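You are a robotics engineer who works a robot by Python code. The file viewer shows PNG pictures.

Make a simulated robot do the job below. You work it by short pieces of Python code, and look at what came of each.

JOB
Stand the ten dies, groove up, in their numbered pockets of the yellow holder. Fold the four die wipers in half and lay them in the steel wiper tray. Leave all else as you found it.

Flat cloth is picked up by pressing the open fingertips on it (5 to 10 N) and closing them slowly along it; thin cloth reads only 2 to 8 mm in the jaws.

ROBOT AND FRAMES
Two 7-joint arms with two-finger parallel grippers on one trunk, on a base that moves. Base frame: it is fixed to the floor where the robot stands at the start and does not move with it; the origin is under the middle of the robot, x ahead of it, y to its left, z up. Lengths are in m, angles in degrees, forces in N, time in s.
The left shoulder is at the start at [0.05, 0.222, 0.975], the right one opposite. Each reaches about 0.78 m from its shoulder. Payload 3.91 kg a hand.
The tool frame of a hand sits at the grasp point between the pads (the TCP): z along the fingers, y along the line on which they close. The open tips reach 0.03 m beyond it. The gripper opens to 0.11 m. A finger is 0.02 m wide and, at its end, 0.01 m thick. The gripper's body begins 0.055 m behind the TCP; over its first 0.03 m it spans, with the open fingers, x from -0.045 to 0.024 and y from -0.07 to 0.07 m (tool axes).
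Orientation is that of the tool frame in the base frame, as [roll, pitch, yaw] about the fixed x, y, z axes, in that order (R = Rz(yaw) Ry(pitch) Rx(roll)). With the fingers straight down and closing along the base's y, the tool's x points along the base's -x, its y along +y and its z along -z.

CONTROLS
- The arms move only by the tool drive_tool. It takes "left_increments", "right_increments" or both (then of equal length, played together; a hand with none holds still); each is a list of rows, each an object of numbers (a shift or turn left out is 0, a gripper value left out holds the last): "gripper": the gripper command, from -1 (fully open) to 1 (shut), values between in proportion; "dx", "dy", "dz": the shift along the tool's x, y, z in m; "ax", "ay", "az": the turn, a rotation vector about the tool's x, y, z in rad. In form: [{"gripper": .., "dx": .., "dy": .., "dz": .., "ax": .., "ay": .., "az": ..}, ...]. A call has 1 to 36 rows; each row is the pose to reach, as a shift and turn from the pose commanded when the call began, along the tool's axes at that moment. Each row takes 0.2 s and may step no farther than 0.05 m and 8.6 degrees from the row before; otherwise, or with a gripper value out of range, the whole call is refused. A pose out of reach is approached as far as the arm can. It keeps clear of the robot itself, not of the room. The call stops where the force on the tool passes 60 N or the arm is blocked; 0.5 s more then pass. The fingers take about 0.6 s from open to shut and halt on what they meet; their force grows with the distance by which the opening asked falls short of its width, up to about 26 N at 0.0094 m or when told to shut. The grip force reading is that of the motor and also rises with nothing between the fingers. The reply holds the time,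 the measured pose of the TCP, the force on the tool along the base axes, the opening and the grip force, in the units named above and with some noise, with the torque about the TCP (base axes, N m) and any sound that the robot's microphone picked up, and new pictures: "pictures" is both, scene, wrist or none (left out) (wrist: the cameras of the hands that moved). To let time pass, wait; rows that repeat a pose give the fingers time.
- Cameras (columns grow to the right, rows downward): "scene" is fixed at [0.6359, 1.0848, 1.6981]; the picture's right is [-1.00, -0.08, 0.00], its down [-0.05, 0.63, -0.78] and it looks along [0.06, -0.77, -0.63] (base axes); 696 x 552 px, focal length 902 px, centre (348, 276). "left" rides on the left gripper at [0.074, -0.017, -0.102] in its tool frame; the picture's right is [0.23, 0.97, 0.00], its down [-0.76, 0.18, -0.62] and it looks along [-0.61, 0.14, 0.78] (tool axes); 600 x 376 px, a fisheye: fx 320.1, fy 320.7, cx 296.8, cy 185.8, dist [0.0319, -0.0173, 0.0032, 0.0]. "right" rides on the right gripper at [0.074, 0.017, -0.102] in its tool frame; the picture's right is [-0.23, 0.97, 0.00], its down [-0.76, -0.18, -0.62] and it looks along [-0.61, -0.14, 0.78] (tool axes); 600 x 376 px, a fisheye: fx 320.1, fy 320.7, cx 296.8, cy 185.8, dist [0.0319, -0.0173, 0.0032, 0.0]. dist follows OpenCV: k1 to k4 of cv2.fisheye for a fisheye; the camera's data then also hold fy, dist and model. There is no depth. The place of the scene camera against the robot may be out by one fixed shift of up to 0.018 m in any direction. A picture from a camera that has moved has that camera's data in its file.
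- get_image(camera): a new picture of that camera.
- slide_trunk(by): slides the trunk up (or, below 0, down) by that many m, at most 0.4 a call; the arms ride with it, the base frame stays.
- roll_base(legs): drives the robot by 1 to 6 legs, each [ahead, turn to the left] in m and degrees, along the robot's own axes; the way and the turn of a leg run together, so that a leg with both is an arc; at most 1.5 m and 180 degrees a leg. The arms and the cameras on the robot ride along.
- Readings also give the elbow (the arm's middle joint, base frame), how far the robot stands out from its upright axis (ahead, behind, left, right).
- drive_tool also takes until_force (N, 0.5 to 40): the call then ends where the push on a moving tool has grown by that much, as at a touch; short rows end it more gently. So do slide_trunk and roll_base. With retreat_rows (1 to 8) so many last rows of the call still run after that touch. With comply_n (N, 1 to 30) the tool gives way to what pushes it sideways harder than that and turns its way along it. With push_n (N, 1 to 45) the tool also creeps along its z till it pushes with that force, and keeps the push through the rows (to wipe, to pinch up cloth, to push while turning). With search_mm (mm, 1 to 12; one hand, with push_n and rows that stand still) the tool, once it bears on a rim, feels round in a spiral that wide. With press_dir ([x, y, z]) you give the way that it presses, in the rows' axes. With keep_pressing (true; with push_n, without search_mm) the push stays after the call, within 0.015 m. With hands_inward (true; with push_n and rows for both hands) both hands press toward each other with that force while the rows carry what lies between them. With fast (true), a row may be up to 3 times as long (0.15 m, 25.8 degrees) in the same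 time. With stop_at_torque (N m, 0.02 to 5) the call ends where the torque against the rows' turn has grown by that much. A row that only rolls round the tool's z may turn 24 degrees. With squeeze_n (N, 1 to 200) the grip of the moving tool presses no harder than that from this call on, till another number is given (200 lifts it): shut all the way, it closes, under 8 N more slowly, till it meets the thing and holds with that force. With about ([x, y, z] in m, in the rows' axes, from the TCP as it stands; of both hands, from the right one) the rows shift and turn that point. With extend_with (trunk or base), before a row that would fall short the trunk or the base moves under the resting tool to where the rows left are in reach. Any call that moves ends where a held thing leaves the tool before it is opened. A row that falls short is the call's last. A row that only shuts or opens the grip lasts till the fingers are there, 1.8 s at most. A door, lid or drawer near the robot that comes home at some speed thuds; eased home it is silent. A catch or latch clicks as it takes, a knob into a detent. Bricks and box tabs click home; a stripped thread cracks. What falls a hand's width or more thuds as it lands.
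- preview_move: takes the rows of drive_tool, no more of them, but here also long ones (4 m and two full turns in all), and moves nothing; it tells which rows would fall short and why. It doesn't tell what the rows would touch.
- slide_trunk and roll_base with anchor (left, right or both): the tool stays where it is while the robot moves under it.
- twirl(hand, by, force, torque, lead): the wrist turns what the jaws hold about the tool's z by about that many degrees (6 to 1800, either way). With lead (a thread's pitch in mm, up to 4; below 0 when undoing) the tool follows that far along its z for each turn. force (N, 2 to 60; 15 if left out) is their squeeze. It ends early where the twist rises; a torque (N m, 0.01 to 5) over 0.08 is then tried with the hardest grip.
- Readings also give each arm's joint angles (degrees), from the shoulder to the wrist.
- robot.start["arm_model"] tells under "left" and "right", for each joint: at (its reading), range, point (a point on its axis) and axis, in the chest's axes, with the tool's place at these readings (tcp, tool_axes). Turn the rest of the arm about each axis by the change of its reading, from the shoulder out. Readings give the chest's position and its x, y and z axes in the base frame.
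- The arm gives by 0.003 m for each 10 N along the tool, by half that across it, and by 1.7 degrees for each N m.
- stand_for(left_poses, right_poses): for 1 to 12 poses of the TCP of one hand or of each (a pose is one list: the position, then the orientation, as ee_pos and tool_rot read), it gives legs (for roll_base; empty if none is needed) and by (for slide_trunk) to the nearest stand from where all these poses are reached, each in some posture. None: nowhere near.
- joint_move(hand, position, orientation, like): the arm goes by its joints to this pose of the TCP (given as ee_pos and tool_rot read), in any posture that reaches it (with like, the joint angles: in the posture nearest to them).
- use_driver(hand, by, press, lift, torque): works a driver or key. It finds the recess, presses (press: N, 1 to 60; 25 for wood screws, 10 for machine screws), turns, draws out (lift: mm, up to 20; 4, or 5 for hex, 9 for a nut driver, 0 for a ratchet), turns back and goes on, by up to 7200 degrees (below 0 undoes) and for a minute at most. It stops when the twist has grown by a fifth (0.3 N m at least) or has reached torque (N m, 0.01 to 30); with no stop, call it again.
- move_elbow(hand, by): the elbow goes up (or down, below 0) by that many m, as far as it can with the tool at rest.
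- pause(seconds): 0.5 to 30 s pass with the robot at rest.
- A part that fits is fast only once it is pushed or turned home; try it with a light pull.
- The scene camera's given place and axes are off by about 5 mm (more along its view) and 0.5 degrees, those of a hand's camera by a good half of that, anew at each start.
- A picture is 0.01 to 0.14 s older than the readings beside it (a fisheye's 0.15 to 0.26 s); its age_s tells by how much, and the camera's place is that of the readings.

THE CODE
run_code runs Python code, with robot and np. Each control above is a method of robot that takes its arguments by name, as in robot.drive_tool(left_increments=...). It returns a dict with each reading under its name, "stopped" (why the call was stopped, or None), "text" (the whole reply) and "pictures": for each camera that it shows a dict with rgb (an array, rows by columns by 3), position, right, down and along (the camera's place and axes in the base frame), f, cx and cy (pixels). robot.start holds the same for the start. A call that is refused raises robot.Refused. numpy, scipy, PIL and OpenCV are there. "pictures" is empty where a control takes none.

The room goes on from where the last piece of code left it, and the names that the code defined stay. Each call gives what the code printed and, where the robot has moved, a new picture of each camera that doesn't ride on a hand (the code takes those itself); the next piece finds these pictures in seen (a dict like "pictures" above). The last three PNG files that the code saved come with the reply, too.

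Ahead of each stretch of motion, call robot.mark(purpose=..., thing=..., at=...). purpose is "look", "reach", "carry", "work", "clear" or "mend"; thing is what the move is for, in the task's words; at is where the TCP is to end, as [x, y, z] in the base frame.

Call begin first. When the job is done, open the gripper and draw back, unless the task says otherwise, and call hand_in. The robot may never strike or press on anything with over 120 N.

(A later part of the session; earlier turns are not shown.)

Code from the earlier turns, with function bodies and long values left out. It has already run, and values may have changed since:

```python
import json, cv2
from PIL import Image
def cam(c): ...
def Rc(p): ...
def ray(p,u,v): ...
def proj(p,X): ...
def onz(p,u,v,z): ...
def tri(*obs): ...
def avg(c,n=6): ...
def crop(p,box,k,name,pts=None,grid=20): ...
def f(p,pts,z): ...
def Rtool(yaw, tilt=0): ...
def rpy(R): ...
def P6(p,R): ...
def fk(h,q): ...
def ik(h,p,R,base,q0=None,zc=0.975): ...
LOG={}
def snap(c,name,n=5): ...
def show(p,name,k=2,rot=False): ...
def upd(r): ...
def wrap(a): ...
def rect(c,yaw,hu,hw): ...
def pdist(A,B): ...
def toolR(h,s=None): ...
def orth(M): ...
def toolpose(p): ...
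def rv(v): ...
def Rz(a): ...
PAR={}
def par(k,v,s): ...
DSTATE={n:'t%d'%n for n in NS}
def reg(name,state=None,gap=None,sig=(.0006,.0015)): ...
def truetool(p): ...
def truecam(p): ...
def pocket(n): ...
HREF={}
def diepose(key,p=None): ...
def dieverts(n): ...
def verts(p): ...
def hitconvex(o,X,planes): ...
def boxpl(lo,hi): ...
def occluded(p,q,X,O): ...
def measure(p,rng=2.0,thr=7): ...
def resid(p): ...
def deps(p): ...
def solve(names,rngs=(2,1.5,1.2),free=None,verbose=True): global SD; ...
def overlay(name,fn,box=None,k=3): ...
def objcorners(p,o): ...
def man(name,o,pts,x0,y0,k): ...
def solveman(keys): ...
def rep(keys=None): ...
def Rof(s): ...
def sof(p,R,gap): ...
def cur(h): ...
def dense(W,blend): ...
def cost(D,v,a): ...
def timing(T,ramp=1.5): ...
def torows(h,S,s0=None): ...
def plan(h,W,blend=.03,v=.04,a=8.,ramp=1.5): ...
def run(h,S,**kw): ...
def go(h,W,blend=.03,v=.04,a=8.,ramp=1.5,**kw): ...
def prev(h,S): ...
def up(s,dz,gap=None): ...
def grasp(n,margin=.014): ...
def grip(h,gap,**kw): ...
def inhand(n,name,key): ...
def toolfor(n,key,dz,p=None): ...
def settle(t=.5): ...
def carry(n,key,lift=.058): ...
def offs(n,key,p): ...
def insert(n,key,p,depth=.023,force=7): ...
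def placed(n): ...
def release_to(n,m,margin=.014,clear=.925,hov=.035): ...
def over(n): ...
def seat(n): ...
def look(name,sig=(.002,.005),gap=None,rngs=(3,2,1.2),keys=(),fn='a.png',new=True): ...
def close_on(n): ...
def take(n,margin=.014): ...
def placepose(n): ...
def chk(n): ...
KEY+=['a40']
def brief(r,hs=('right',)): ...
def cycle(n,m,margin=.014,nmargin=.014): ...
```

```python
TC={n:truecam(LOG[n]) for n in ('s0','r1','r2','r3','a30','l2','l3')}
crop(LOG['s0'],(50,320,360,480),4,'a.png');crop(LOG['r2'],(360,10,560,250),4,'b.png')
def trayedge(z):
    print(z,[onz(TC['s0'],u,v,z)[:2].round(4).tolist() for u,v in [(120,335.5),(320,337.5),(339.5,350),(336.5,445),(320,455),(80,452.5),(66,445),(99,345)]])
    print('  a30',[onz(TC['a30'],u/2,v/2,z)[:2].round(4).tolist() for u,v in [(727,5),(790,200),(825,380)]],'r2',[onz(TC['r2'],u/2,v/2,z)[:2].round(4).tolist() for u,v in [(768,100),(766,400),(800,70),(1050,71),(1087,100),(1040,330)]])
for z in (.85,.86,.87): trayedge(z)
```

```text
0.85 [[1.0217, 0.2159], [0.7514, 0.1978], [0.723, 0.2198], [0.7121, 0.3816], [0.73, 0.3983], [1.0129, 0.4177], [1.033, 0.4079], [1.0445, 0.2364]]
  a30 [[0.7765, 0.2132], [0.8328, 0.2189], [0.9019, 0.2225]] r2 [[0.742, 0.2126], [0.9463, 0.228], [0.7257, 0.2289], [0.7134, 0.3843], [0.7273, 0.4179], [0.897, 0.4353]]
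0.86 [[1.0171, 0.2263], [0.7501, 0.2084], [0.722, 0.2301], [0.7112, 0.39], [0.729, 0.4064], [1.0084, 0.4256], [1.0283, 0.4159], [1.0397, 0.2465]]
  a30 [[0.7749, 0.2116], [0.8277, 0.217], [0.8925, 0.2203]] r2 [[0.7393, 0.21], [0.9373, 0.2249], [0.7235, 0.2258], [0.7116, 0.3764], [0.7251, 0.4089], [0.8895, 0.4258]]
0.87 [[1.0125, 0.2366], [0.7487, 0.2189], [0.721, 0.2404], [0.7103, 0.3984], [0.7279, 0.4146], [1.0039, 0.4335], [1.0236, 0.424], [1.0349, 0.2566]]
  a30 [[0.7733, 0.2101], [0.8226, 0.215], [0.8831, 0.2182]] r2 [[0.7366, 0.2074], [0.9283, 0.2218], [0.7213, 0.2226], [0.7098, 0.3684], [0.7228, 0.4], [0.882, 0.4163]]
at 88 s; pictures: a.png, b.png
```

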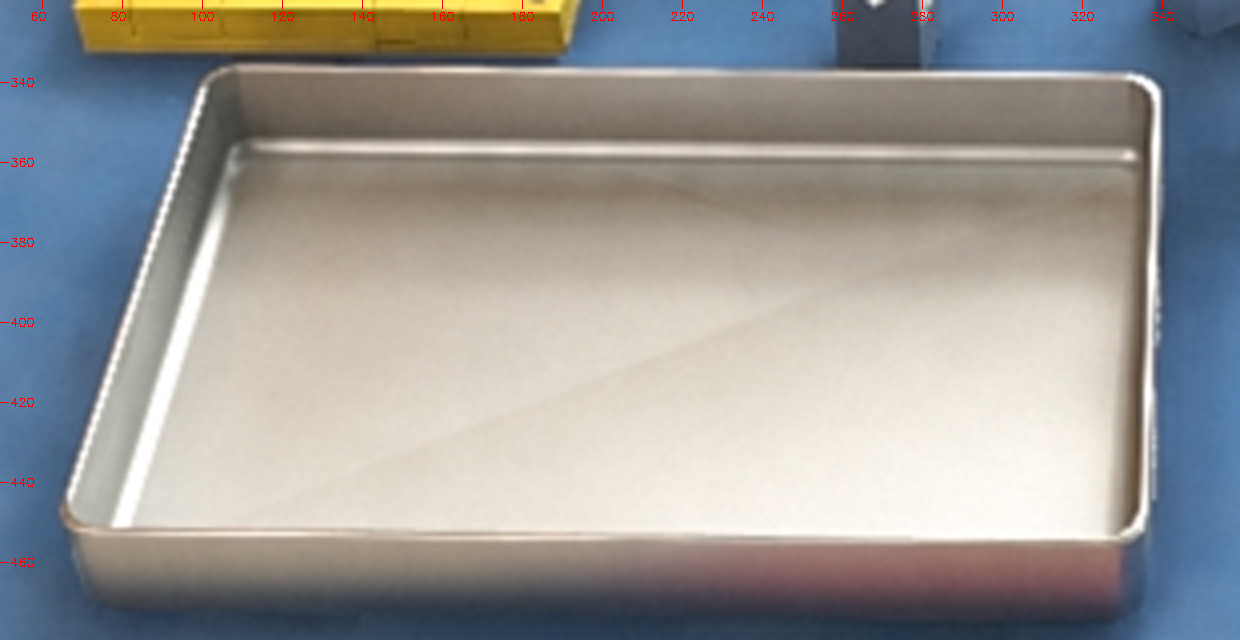

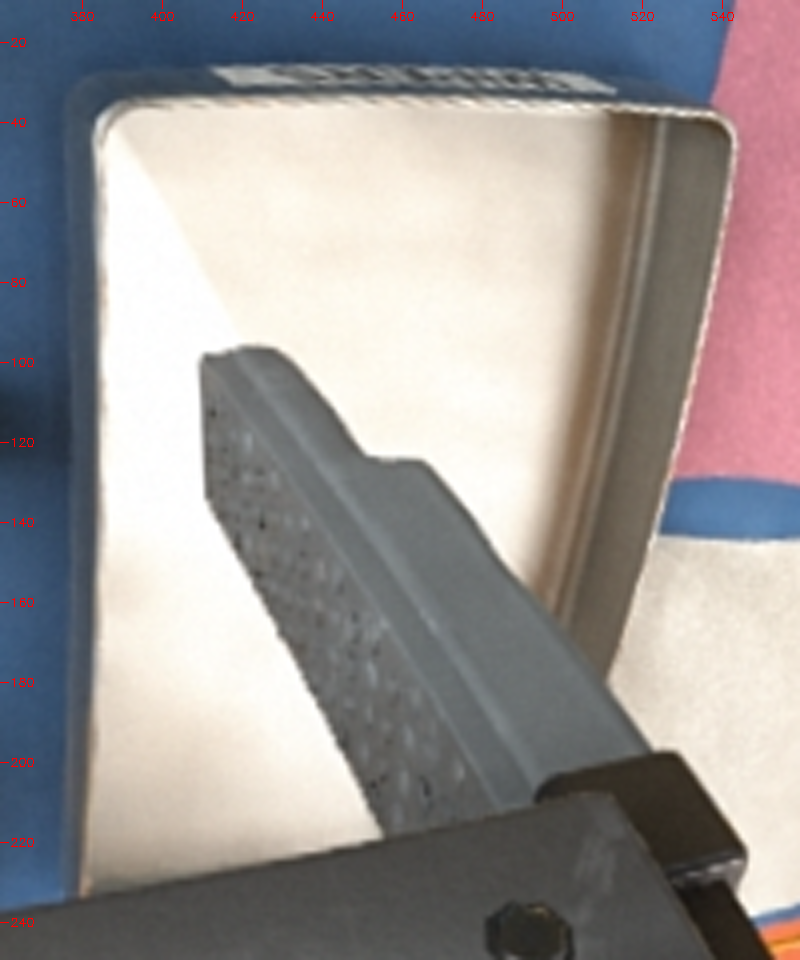

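```python
cycle(30,25,nmargin=.012)
```

```text
t 89.1 r [ 0.8229  0.1629  0.8742 -5.      0.1    -0.    ] F [0.6, 0.8, 0.8] gap 0.0438 0.0 q [108, 31, -110, 105, -78, 76, -95] cz 1.0553
{'g30': (130, 0.18)}
im [ 0.0004  0.0003 -0.      0.0001  0.0007  0.    ] {20: (6, 0.08), 30: (124, 0.18)}
t 89.6 r [ 0.8238  0.1632  0.8743 -5.      0.1     0.1   ] F [1.1, 1.6, 1.1] gap 0.0298 25.3 q [108, 30, -110, 105, -78, 76, -95] cz 1.0553
h30 [ 0.0014  0.0001  0.0513 -0.0015  0.0007  0.0035] +- [0.0007 0.0004 0.0009 0.0067 0.0094 0.0084]
[ 0.  0. -0.  0. -0.  0.]
10 every row is in reach
t 92.1 r [ 0.999  -0.0026  0.9002  3.9    -0.3     0.2   ] F [1.5, 0.3, -2.1] gap 0.0298 25.8 q [103, 37, -108, 62, -76, 86, -152] cz 1.0557
t 92.6 r [ 0.9992 -0.0025  0.9     3.9    -0.3     0.2   ] F [1.1, 0.0, -2.4] gap 0.0298 26.0 q [103, 37, -108, 62, -76, 86, -152] cz 1.0556
zt [0.8224] +- [0.0007]
hold [1.0323 0.006  3.8564 0.0206] +- [0.0002 0.0003 0.0446 0.0001]
cam_right [ 0.0018 -0.0015  0.0016 -0.0041  0.0014 -0.0026] +- [0.0002 0.0005 0.0005 0.0005 0.0006 0.0006]
h30 [ 0.0011  0.0001  0.0515 -0.0018 -0.0024  0.0047] +- [0.0003 0.0002 0.0007 0.0029 0.0027 0.0047]
[-0.0002 -0.0002 -0.0001 -0.0005  0.0005  0.0003]
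die fit 103 0.17856643227009383 rest 490 0.11749277463028171
die-pocket mm [-0.1724 -0.2151  5.498 ] yaw err 0.021356720710429045 lean [ 0.3078 -0.2528]
t 94.8 r [ 0.9991 -0.0022  0.8803  3.9     0.2    -0.3   ] F [0.3, 1.2, -0.5] gap 0.0298 25.8 q [101, 37, -108, 64, -77, 84, -151] cz 1.0556
  ! ["stopped in row 8 (right hand): the force on the tool changed by as much as was asked; the commanded pose now lies on the row's line, as far along as the tool go"]
depth mm 14.209877410054862
{'i30': (534, 0.12)}
im [ 0.0001 -0.0001  0.     -0.0008  0.0012  0.0001] {30: (74, 0.17), 35: (93, 0.15), 40: (120, 0.12), 45: (18, 0.05), 50: (2, 0.36), 55: (3, 0.35), 60: (1, 0.0)}
die-pocket mm [  0.2268  -0.3141 -14.2404] yaw err 0.015124655589261238 lean [-0.1557  0.2513]
t 95.4 r [ 0.9992 -0.0023  0.8805  3.9     0.2    -0.2   ] F [0.1, 1.6, 1.3] gap 0.0388 0.1 q [101, 37, -108, 63, -77, 84, -151] cz 1.0557
14 every row is in reach
t 98.7 r [  0.6758   0.1967   0.9085 -84.1      0.2      0.1   ] F [1.7, 0.8, -0.1] gap 0.0388 0.1 q [120, 21, -108, 128, -70, 70, 12] cz 1.0552
{'a25': (205, 0.14)}
im [ 0.0001  0.0002  0.0002 -0.0001 -0.0027 -0.0015] {25: (122, 0.18), 30: (21, 0.15), 35: (20, 0.1), 40: (1, 0.06), 60: (10, 0.1)}
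at 99 s; pictures: scene, a.png, c.png, b.png
```

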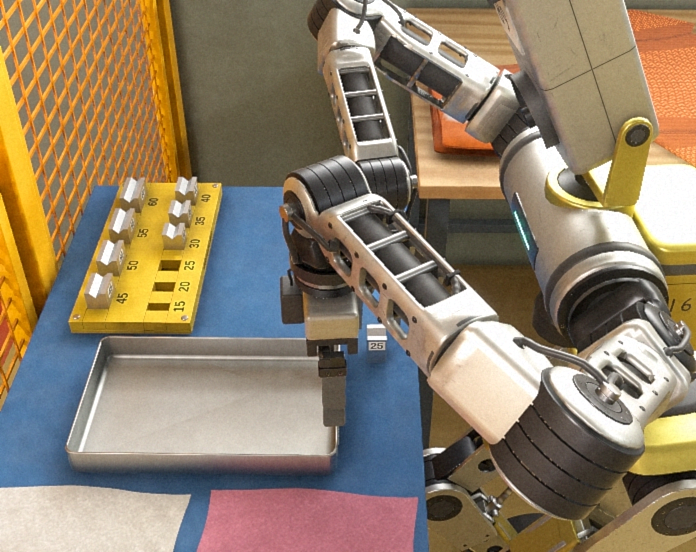

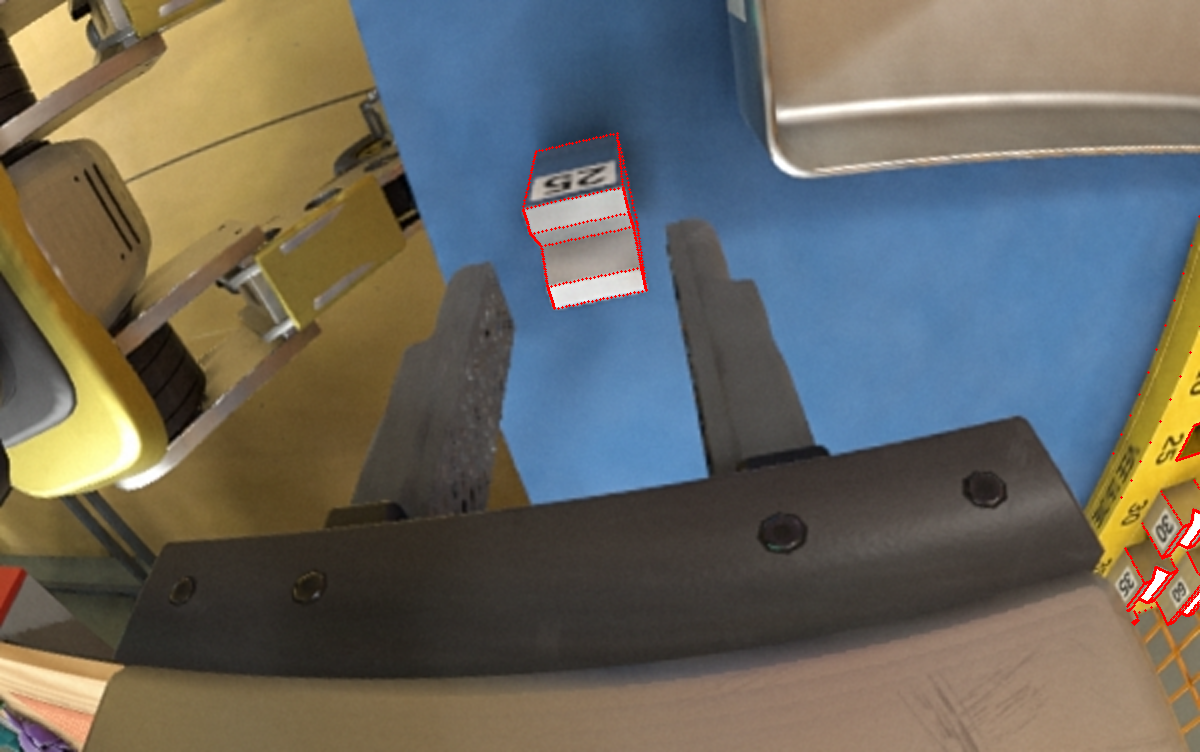

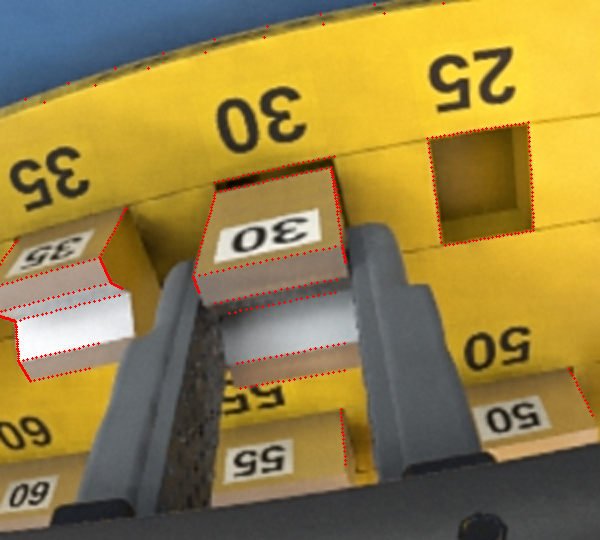

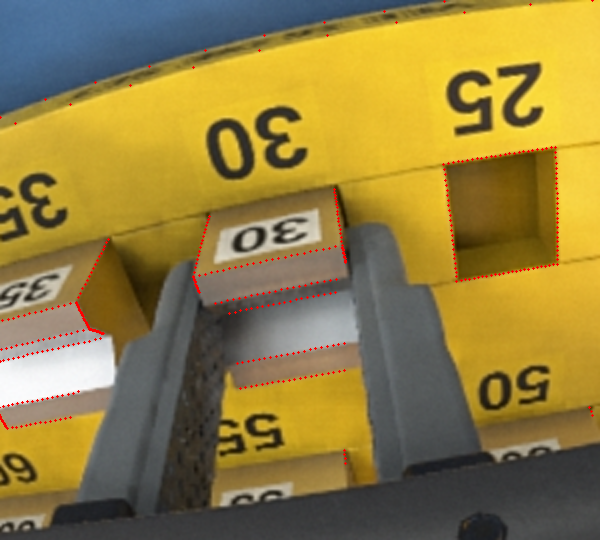

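```python
cycle(25,20,margin=.012)
```

```text
t 99.8 r [  0.6755   0.1968   0.8741 -83.9     -0.3      0.    ] F [0.6, 0.1, 0.6] gap 0.0388 0.0 q [118, 20, -112, 129, -76, 65, 14] cz 1.0562
{'g25': (170, 0.15)}
im [ 0.0004 -0.0007  0.0021  0.0014 -0.0037 -0.0007] {25: (126, 0.18), 30: (7, 0.07), 35: (18, 0.07), 60: (4, 0.19)}
t 100.4 r [  0.6757   0.1965   0.8743 -84.      -0.3      0.    ] F [1.5, 0.0, 1.3] gap 0.0248 26.4 q [118, 20, -112, 129, -76, 65, 14] cz 1.0562
h25 [-0.0005  0.0015  0.0519 -0.0003 -0.0042 -0.0036] +- [0.0005 0.0007 0.0008 0.0163 0.0056 0.0115]
[ 0.0001 -0.0002  0.0004 -0.0002 -0.0007 -0.0005]
15 every row is in reach
t 103.9 r [ 0.9944  0.0501  0.9017  3.6    -0.8    -0.2   ] F [0.3, 1.7, -1.7] gap 0.0248 26.1 q [101, 31, -105, 62, -77, 88, -145] cz 1.0555
t 104.4 r [ 0.9943  0.0501  0.902   3.5    -0.8    -0.1   ] F [0.3, 1.7, -1.7] gap 0.0248 26.6 q [102, 31, -105, 62, -77, 88, -145] cz 1.0555
zt [0.8223] +- [0.0007]
hold [1.0323 0.0061 3.855  0.0207] +- [0.0002 0.0002 0.0426 0.0001]
cam_right [ 0.0019 -0.0015  0.0016 -0.0041  0.0014 -0.0025] +- [0.0002 0.0005 0.0005 0.0005 0.0006 0.0006]
h25 [-0.0003  0.0014  0.0518  0.0038 -0.0005 -0.0031] +- [0.0003 0.0005 0.0007 0.0116 0.0023 0.008 ]
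[-0.0002 -0.0001 -0.0002 -0.0006  0.0005  0.0002]
die fit 82 0.19211806403157045 rest 515 0.11988214614673515
die-pocket mm [-0.6383 -0.5225  7.0694] yaw err -0.217885695680323 lean [0.4016 0.2573]
t 106.7 r [ 0.9947  0.0511  0.8803  4.     -0.3     0.    ] F [0.2, 0.1, 0.4] gap 0.0248 26.3 q [99, 32, -105, 63, -78, 85, -145] cz 1.0554
  ! ["stopped in row 8 (right hand): the force on the tool changed by as much as was asked; the commanded pose now lies on the row's line, as far along as the tool go"]
depth mm 14.626155506882732
{'i25': (532, 0.12)}
im [-0.0002 -0.0002 -0.0001 -0.0005  0.0002  0.0005] {25: (61, 0.2), 30: (93, 0.15), 35: (114, 0.1), 40: (81, 0.11), 45: (2, 0.49), 50: (2, 0.81), 55: (2, 0.33), 60: (3, 0.18)}
die-pocket mm [  0.2658   0.4975 -14.5317] yaw err 0.23939327049271242 lean [-0.1207  0.1382]
t 107.3 r [ 0.9938  0.0497  0.8802  4.     -0.3     0.    ] F [0.9, 0.4, 0.6] gap 0.0338 0.0 q [99, 32, -105, 63, -78, 85, -145] cz 1.0555
10 every row is in reach
t 109.8 r [ 0.7621 -0.0555  0.9088 22.8    -0.1    -0.    ] F [1.1, 0.2, 0.3] gap 0.0338 0.0 q [110, 79, -103, 129, -82, 94, -144] cz 1.0563
{'a20': (191, 0.15)}
im [ 0.0008  0.      0.0001 -0.0003  0.0019 -0.0006] {15: (83, 0.11), 20: (108, 0.22)}
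at 110 s; pictures: scene, a.png, c.png, b.png
```

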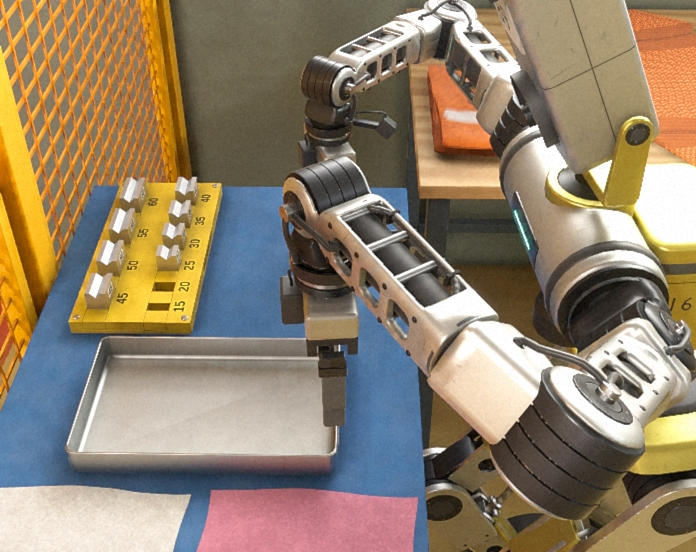

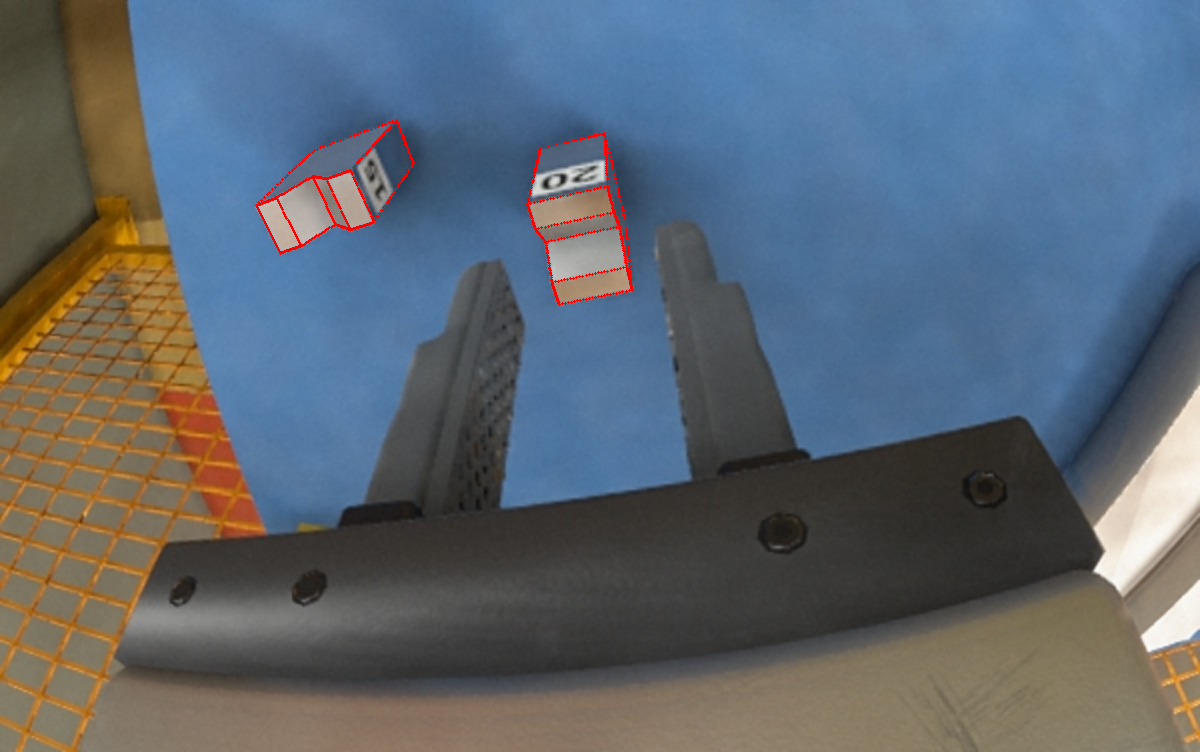

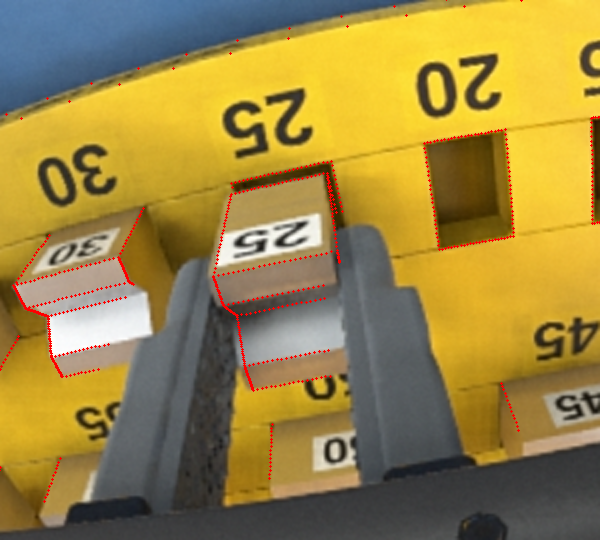

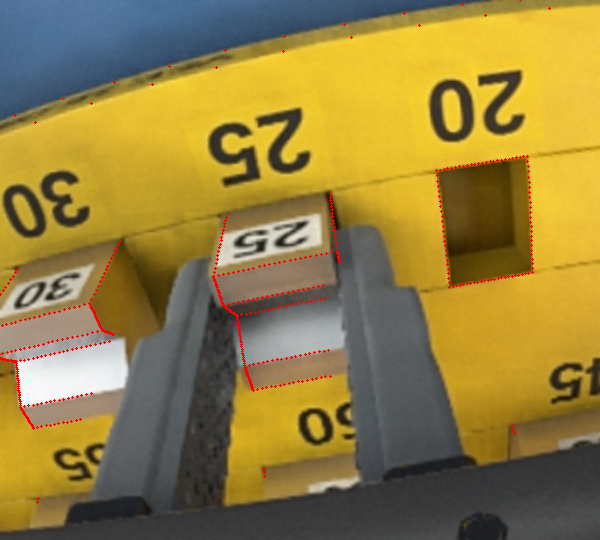

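```python
cycle(20,15)
```

```text
t 110.9 r [ 0.7635 -0.0566  0.8741 22.8    -0.2    -0.    ] F [-1.0, -0.2, 0.7] gap 0.0338 0.1 q [106, 80, -105, 129, -88, 89, -144] cz 1.0563
{'g20': (236, 0.13)}
im [ 0.0002  0.0002  0.0024 -0.0008  0.0008 -0.0016] {15: (116, 0.1), 20: (120, 0.2)}
t 111.5 r [ 0.7634 -0.0566  0.8743 22.7     0.3    -0.2   ] F [-1.1, 0.3, 0.1] gap 0.0198 25.4 q [106, 80, -105, 130, -88, 88, -144] cz 1.0563
h20 [-0.0006 -0.0002  0.0532  0.0044 -0.0206 -0.0059] +- [0.0008 0.0005 0.0009 0.0098 0.0104 0.0142]
[ 0.      0.0001 -0.      0.0001  0.0002  0.    ]
11 every row is in reach
t 114.3 r [ 0.9908  0.1022  0.9018  3.7    -0.9     0.1   ] F [2.1, 0.6, -2.0] gap 0.0198 25.8 q [100, 24, -104, 59, -76, 88, -141] cz 1.0558
t 114.8 r [ 0.9907  0.102   0.9022  3.7    -0.9     0.1   ] F [2.1, 0.9, -2.2] gap 0.0198 26.4 q [101, 24, -104, 59, -76, 88, -141] cz 1.0558
zt [0.8223] +- [0.0006]
hold [1.0323 0.0061 3.8544 0.0207] +- [0.0002 0.0002 0.0413 0.0001]
cam_right [ 0.0019 -0.0015  0.0016 -0.004   0.0014 -0.0025] +- [0.0002 0.0005 0.0005 0.0005 0.0006 0.0006]
h20 [-0.0005 -0.0001  0.0531  0.0015 -0.0196 -0.0062] +- [0.0006 0.0003 0.0008 0.006  0.0078 0.0103]
[-0.0002 -0.0003 -0.     -0.0001 -0.0001  0.0002]
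die fit 77 0.2738529643613753 rest 469 0.13121953272827383
die-pocket mm [-0.6958  0.9401  6.015 ] yaw err 0.38574573958949543 lean [ 0.1074 -0.1309]
t 117.0 r [ 0.9925  0.1002  0.8805  3.2    -0.9     0.1   ] F [1.8, -0.9, -0.2] gap 0.0198 25.7 q [98, 25, -104, 59, -78, 86, -141] cz 1.0557
  ! ["stopped in row 8 (right hand): the force on the tool changed by as much as was asked; the commanded pose now lies on the row's line, as far along as the tool go"]
depth mm 15.685295239969864
{'i20': (517, 0.14)}
im [-0.0003 -0.0002  0.     -0.0005  0.0003  0.0002] {20: (67, 0.23), 25: (68, 0.19), 30: (108, 0.12), 35: (85, 0.12), 40: (22, 0.11), 45: (2, 0.37), 50: (2, 0.14), 55: (1, 0.3), 60: (26, 0.06)}
die-pocket mm [  0.9526  -1.0225 -15.6744] yaw err -0.1033183427562534 lean [ 0.0805 -0.1101]
t 117.6 r [ 0.9914  0.1012  0.8805  3.2    -0.9     0.1   ] F [1.4, -0.9, -0.5] gap 0.0288 0.2 q [98, 25, -104, 60, -78, 86, -141] cz 1.0558
12 every row is in reach
t 120.5 r [  0.7625  -0.1277   0.9094 -65.8     -0.1      0.2   ] F [-0.1, -0.2, 1.1] gap 0.0288 0.0 q [116, 91, -106, 125, -85, 98, -71] cz 1.055
{'a15': (171, 0.12)}
im [ 0.0003  0.0001  0.0006  0.0005 -0.0022 -0.0012] {15: (86, 0.17), 35: (2, 0.39), 40: (46, 0.07)}
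at 120 s; pictures: scene, a.png, c.png, b.png
```

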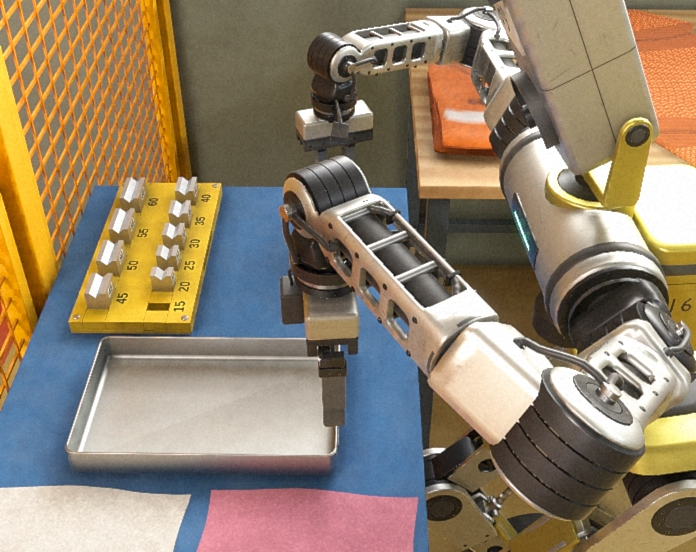

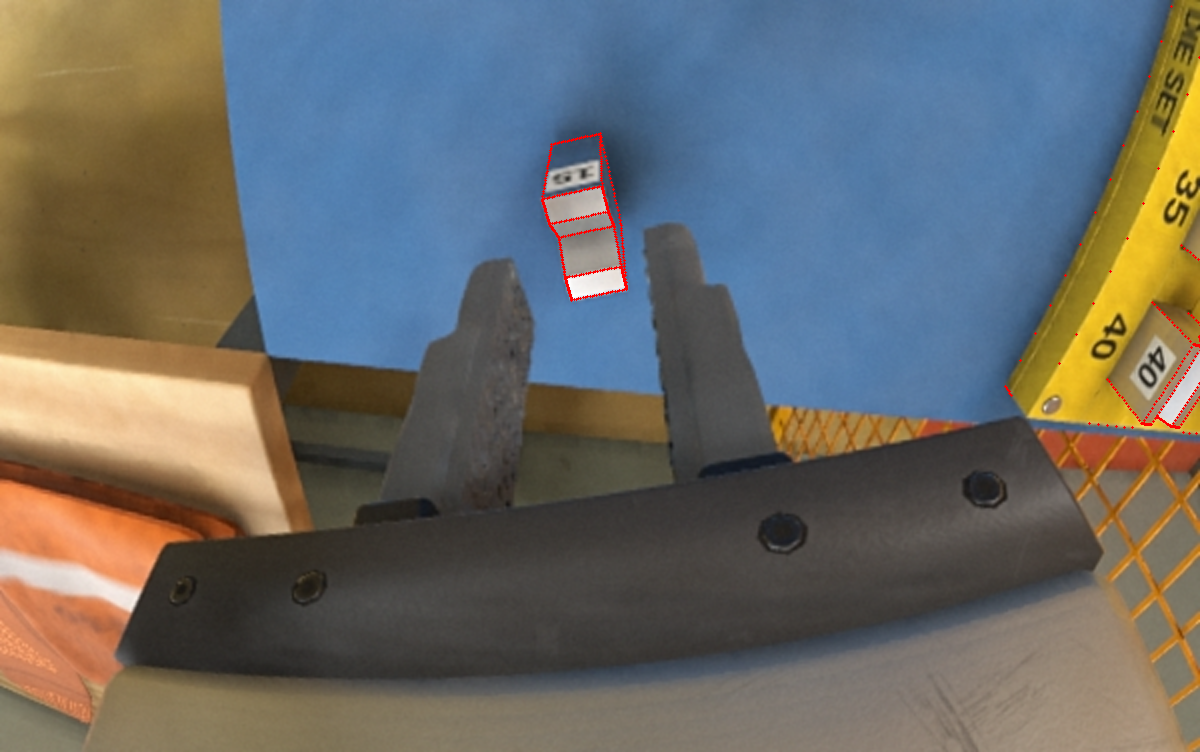

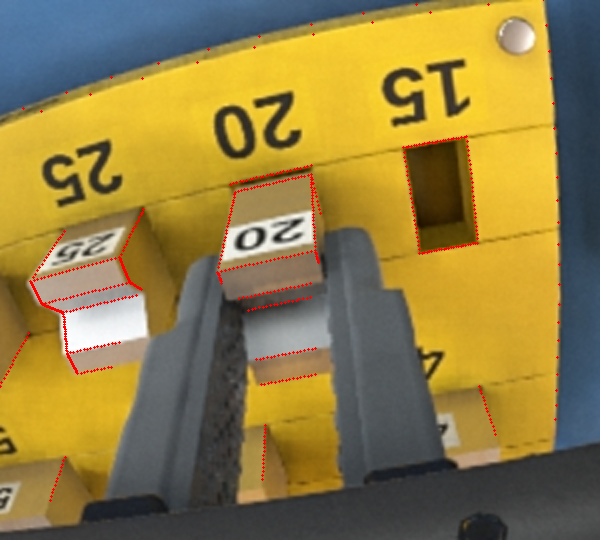

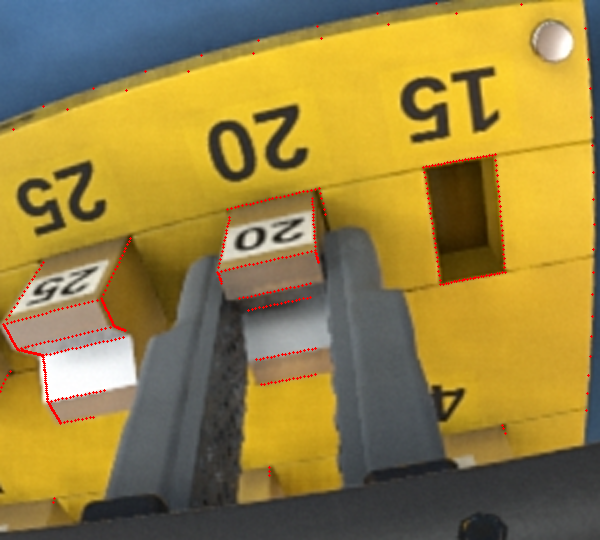

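```python
def inhand(n,name,key):
    p=LOG[name]; t,R=toolpose(p); tp,Rd=diepose(DSTATE[n])
    HREF[key]=R.T@Rd; v=R.T@(tp-t); par(key,[*v,0,0,0],[.0006,.0012,.0004,.008,.004,.015])
cycle(15,None)
```

```text
t 121.8 r [  0.7622  -0.1274   0.874  -66.       0.2     -0.3   ] F [0.5, 0.1, 0.0] gap 0.0288 0.0 q [111, 92, -109, 126, -89, 92, -71] cz 1.0549
{'g15': (143, 0.15)}
im [ 0.0001  0.0001  0.0005  0.0008 -0.0007 -0.0015] {15: (110, 0.18), 40: (10, 0.12)}
t 122.3 r [  0.7622  -0.1274   0.8743 -66.       0.2     -0.3   ] F [0.2, -0.4, -0.5] gap 0.0148 25.5 q [111, 92, -109, 126, -89, 92, -71] cz 1.055
h15 [ 0.      0.0006  0.0518 -0.0014  0.0001 -0.0017] +- [0.0004 0.0003 0.0004 0.0064 0.0036 0.0118]
[ 0.0002 -0.0001  0.0002  0.0001 -0.0002 -0.0001]
13 every row is in reach
t 125.4 r [ 0.989   0.1441  0.9016  3.5     0.2    -0.3   ] F [-0.1, 0.0, -2.2] gap 0.0148 26.1 q [99, 19, -102, 56, -78, 88, -138] cz 1.0567
t 125.9 r [ 0.9889  0.1442  0.902   3.4     0.1    -0.3   ] F [0.0, -0.1, -1.9] gap 0.0148 26.3 q [99, 19, -102, 56, -78, 88, -138] cz 1.0567
zt [0.8224] +- [0.0004]
hold [1.0323 0.0062 3.8537 0.0207] +- [0.0002 0.0002 0.0402 0.0001]
cam_right [ 0.0019 -0.0014  0.0015 -0.004   0.0014 -0.0025] +- [0.0002 0.0003 0.0003 0.0005 0.0006 0.0006]
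h15 [ 0.      0.0005  0.0518  0.0015  0.0011 -0.0033] +- [0.0003 0.0002 0.0003 0.0033 0.0025 0.0091]
[-0.0001 -0.0001  0.     -0.0003  0.0003  0.    ]
die fit 65 0.17469551980684045 rest 481 0.1317734854829708
die-pocket mm [ 0.8997 -0.7942  7.0495] yaw err -0.1659586602873162 lean [0.0383 0.003 ]
t 128.2 r [ 0.9883  0.1444  0.8802  3.4     0.2    -0.3   ] F [1.9, -1.0, 0.5] gap 0.0148 26.6 q [97, 19, -102, 57, -79, 86, -137] cz 1.0566
  ! ["stopped in row 8 (right hand): the force on the tool changed by as much as was asked; the commanded pose now lies on the row's line, as far along as the tool go"]
depth mm 14.750431207765647
{'i15': (486, 0.14)}
im [-0.0001 -0.0003  0.0002 -0.001   0.0003  0.    ] {15: (49, 0.17), 20: (75, 0.17), 25: (95, 0.18), 30: (84, 0.12), 35: (45, 0.09), 55: (4, 0.32), 60: (54, 0.12)}
die-pocket mm [  0.3205  -0.6104 -14.7738] yaw err -0.20827847012820655 lean [0.0164 0.0376]
at 128 s; pictures: scene, c.png, a.png, b.png
```

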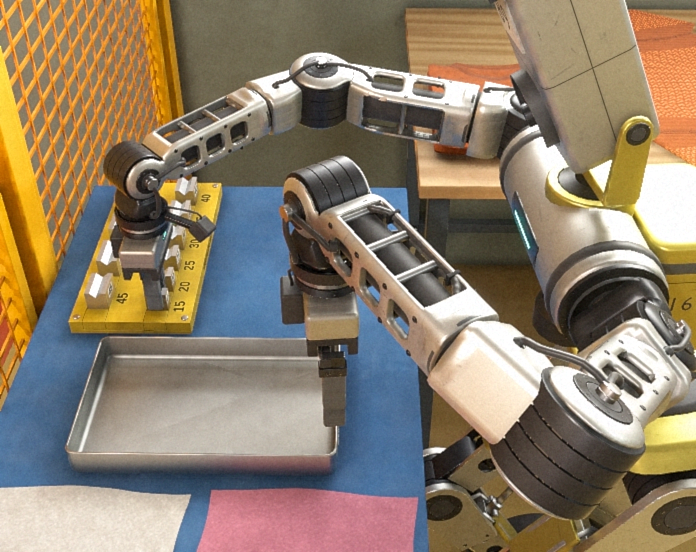

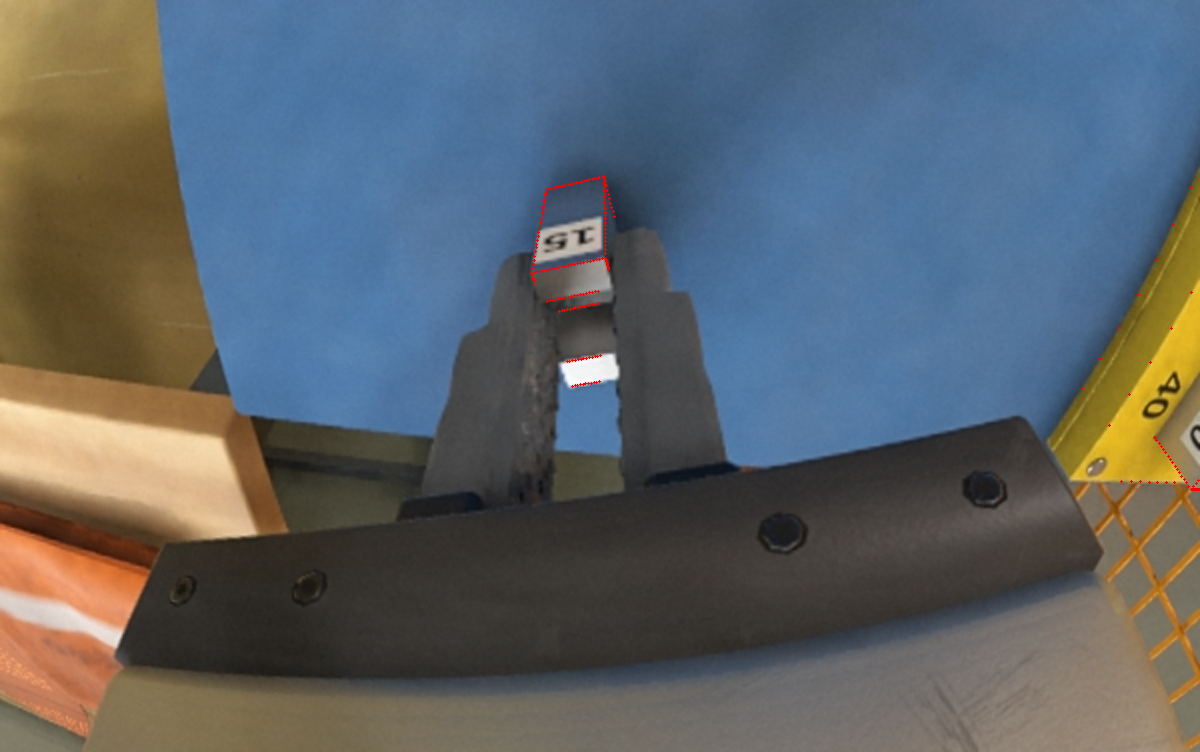

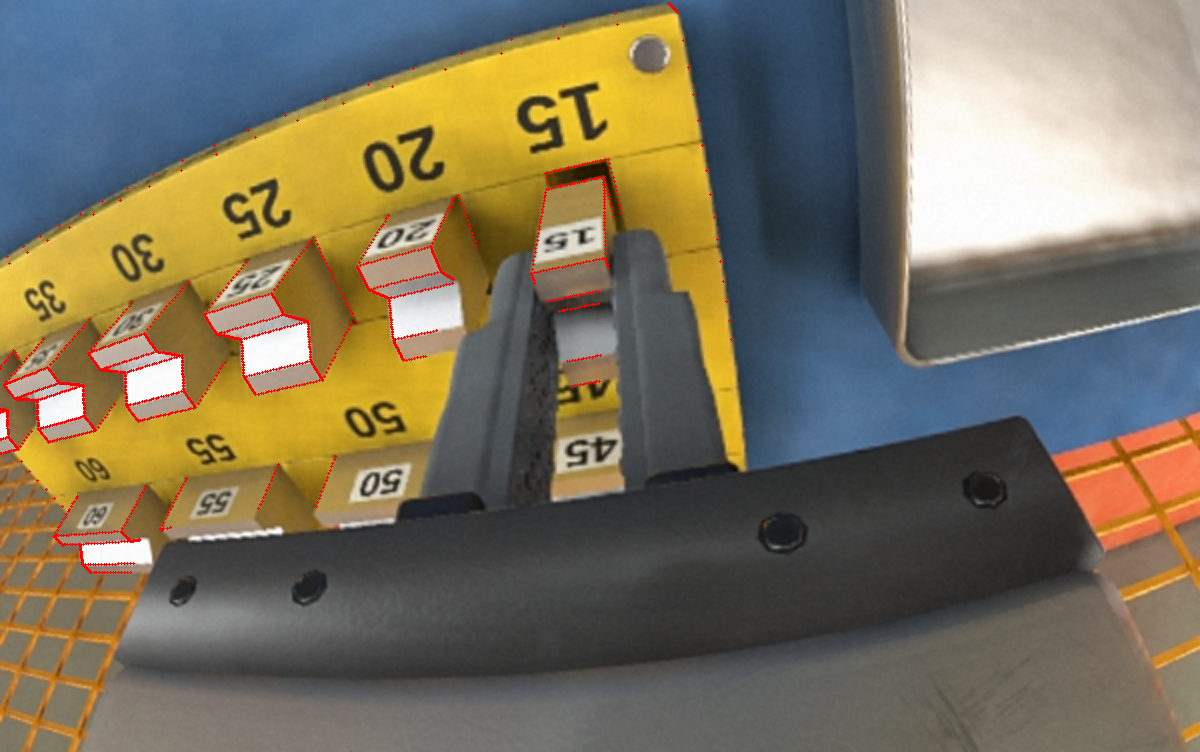

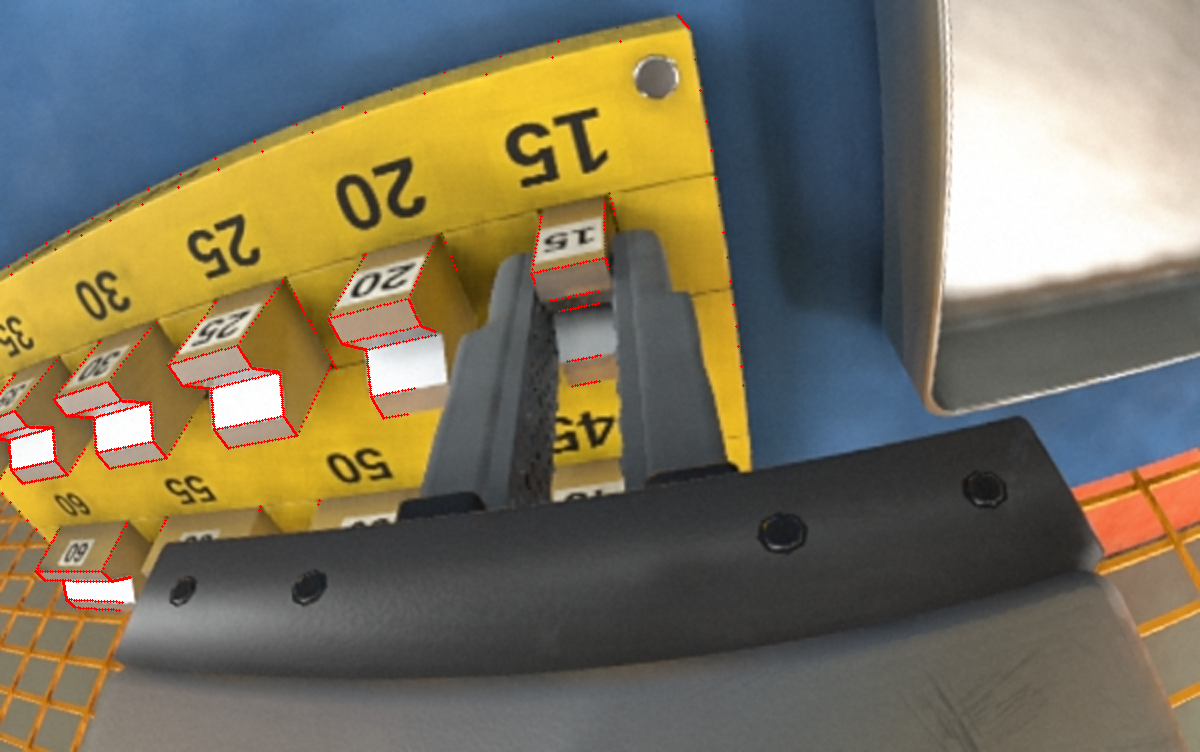

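```python
ZT=float(PAR['zt'][0])
TH=3.85; RT=Rz(TH)
# table frame: origin at base-frame (0.6,0.5), u ahead, v left
OT=np.array([0.6,0.5,0])
def T2B(u,v,z=0): return OT+RT@np.array([u,v,z])
def B2T(X): return (np.array(X)-OT)@RT
def ortho(q,box=(-.05,.6,-.35,.5),z=None,res=.001):
    z=ZT+.001 if z is None else z
    us=np.arange(box[1],box[0],-res); vs=np.arange(box[3],box[2],-res)
    U,V=np.meshgrid(us,vs,indexing='ij'); X=np.stack([U,V,np.full_like(U,z)],-1).reshape(-1,3)@RT.T+OT
    uv=proj(q,X).astype(np.float32).reshape(*U.shape,2)
    c=(X-q['position'])@q['along']; uv[(c<=0).reshape(U.shape)]=-99
    return cv2.remap(q['rgb'],uv[...,0],uv[...,1],cv2.INTER_CUBIC),uv
def gridon(im,box,res=.001,step=.05):
    im=im.copy()
    for u in np.arange(np.ceil(box[0]/step)*step,box[1],step):
        y=int(round((box[1]-u)/res)); im[y:y+1,::4]=255; cv2.putText(im,'%.2f'%u,(2,y-2),0,.4,(255,255,255),1)
    for v in np.arange(np.ceil(box[2]/step)*step,box[3],step):
        x=int(round((box[3]-v)/res)); im[::4,x:x+1]=255; cv2.putText(im,'%.2f'%v,(x+2,12),0,.4,(255,255,255),1)
    return im
box=(-.05,.6,-.35,.5)
for n,fn in (('l2','a.png'),('l3','b.png'),('s0','c.png')):
    Image.fromarray(gridon(ortho(truecam(LOG[n]),box)[0],box)).save(fn)
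print(B2T([.875,.3185,0]),B2T([.395,.194,0]))
```

```text
[ 0.2622 -0.1996  0.    ] [-0.2251 -0.2915  0.    ]
at 128 s; pictures: a.png, b.png, c.png
```

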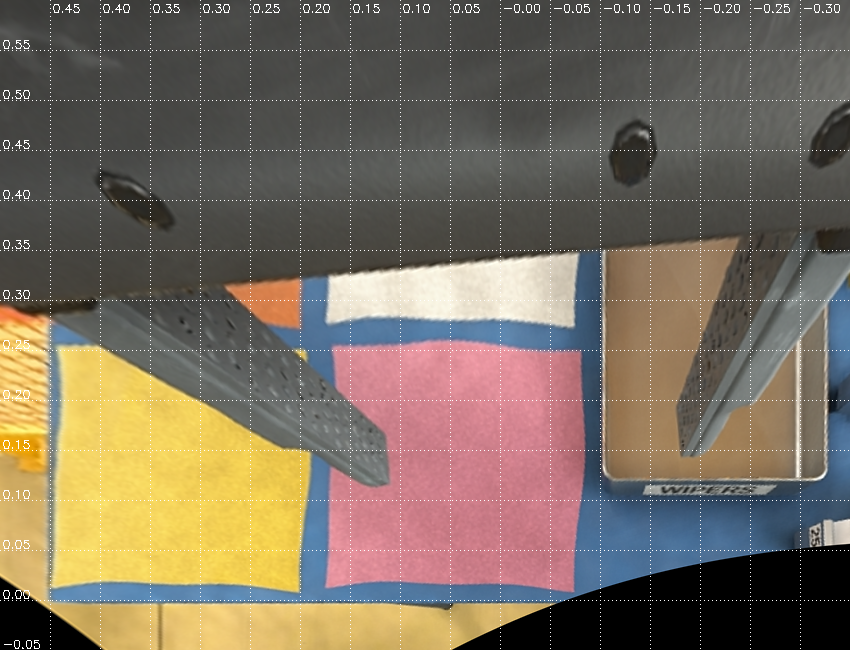

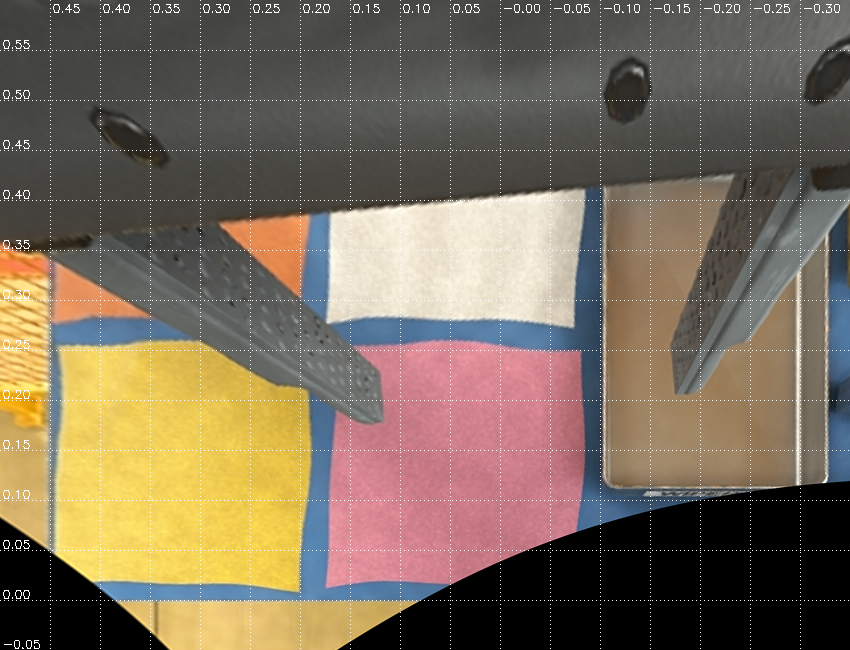

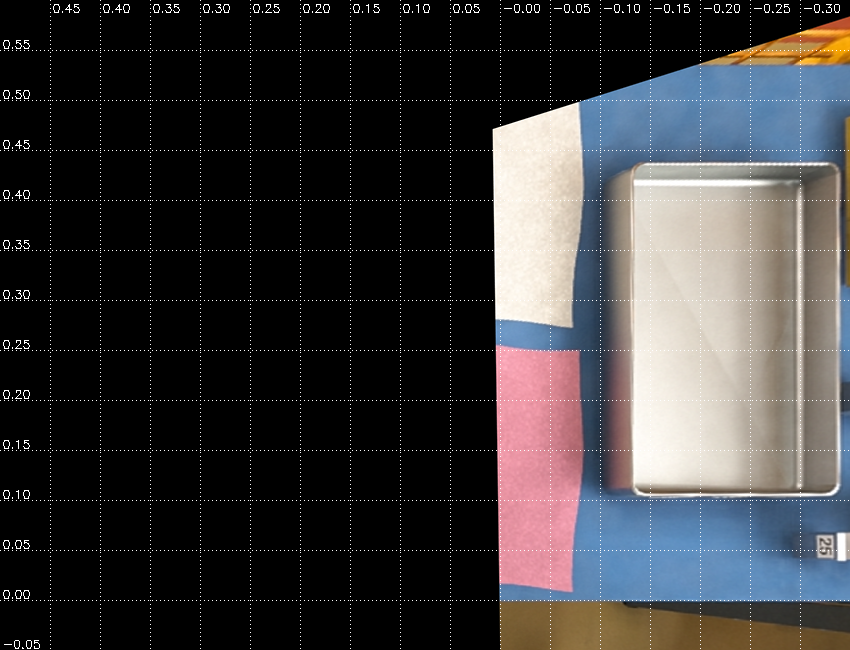

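```python
show(LOG['l1'],'a.png',2)
crop(LOG['a25'],(0,0,230,300),4,'b.png');crop(LOG['s3'],(410,150,696,552),3,'c.png')
def tp(u,v,z,yaw,tilt=0,roll=0,gap=0.):
    return np.array([*T2B(u,v,z),yaw+TH,tilt,roll,gap])
def p6(s): return P6(s[:3],Rof(s))
Z0=ZT+.031
for name,L,R in [('white1',[tp(.399,.13,Z0,-90)],[tp(.399,-.04,Z0,-90)]),('orange1',[tp(.399,.405,Z0,-90)],[tp(.399,.235,Z0,-90)]),('far',[tp(.45,.13,Z0,-90)],[tp(.45,-.04,Z0,-90)]),
   ('all',[tp(.399,.13,Z0,-90),tp(.135,.405,Z0,-90),tp(.177,-.245,Z0,0,10)],[tp(.399,-.04,Z0,-90),tp(.135,.235,Z0,-90),tp(.347,-.245,Z0,0)])]:
    r=robot.stand_for(left_poses=[p6(s) for s in L],right_poses=[p6(s) for s in R]); print(name,r['text'].replace('\n',' '))
    if r.get('legs'):
        x,y,h=.3949,.1942,9.17
        for d,a in r['legs']:
            x+=d*np.cos(np.radians(h));y+=d*np.sin(np.radians(h));h+=a
        print('  ->',B2T([x,y,0]),h-TH)
```

```text
white1 legs: [[0.0, 71.6], [0.2372, 0.0], [0.0, -71.6]] by: 0.0
  -> [-0.1715 -0.0603  0.    ] 5.320000000000002
orange1 legs: [[0.0, 63.4], [1.1739, 0.0], [0.0, -123.4]] by: 0.0
  -> [0.2009 0.8025 0.    ] -54.680000000000014
far legs: None by: None
all legs: None by: None
at 128 s; pictures: scene, a.png, b.png, c.png
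```

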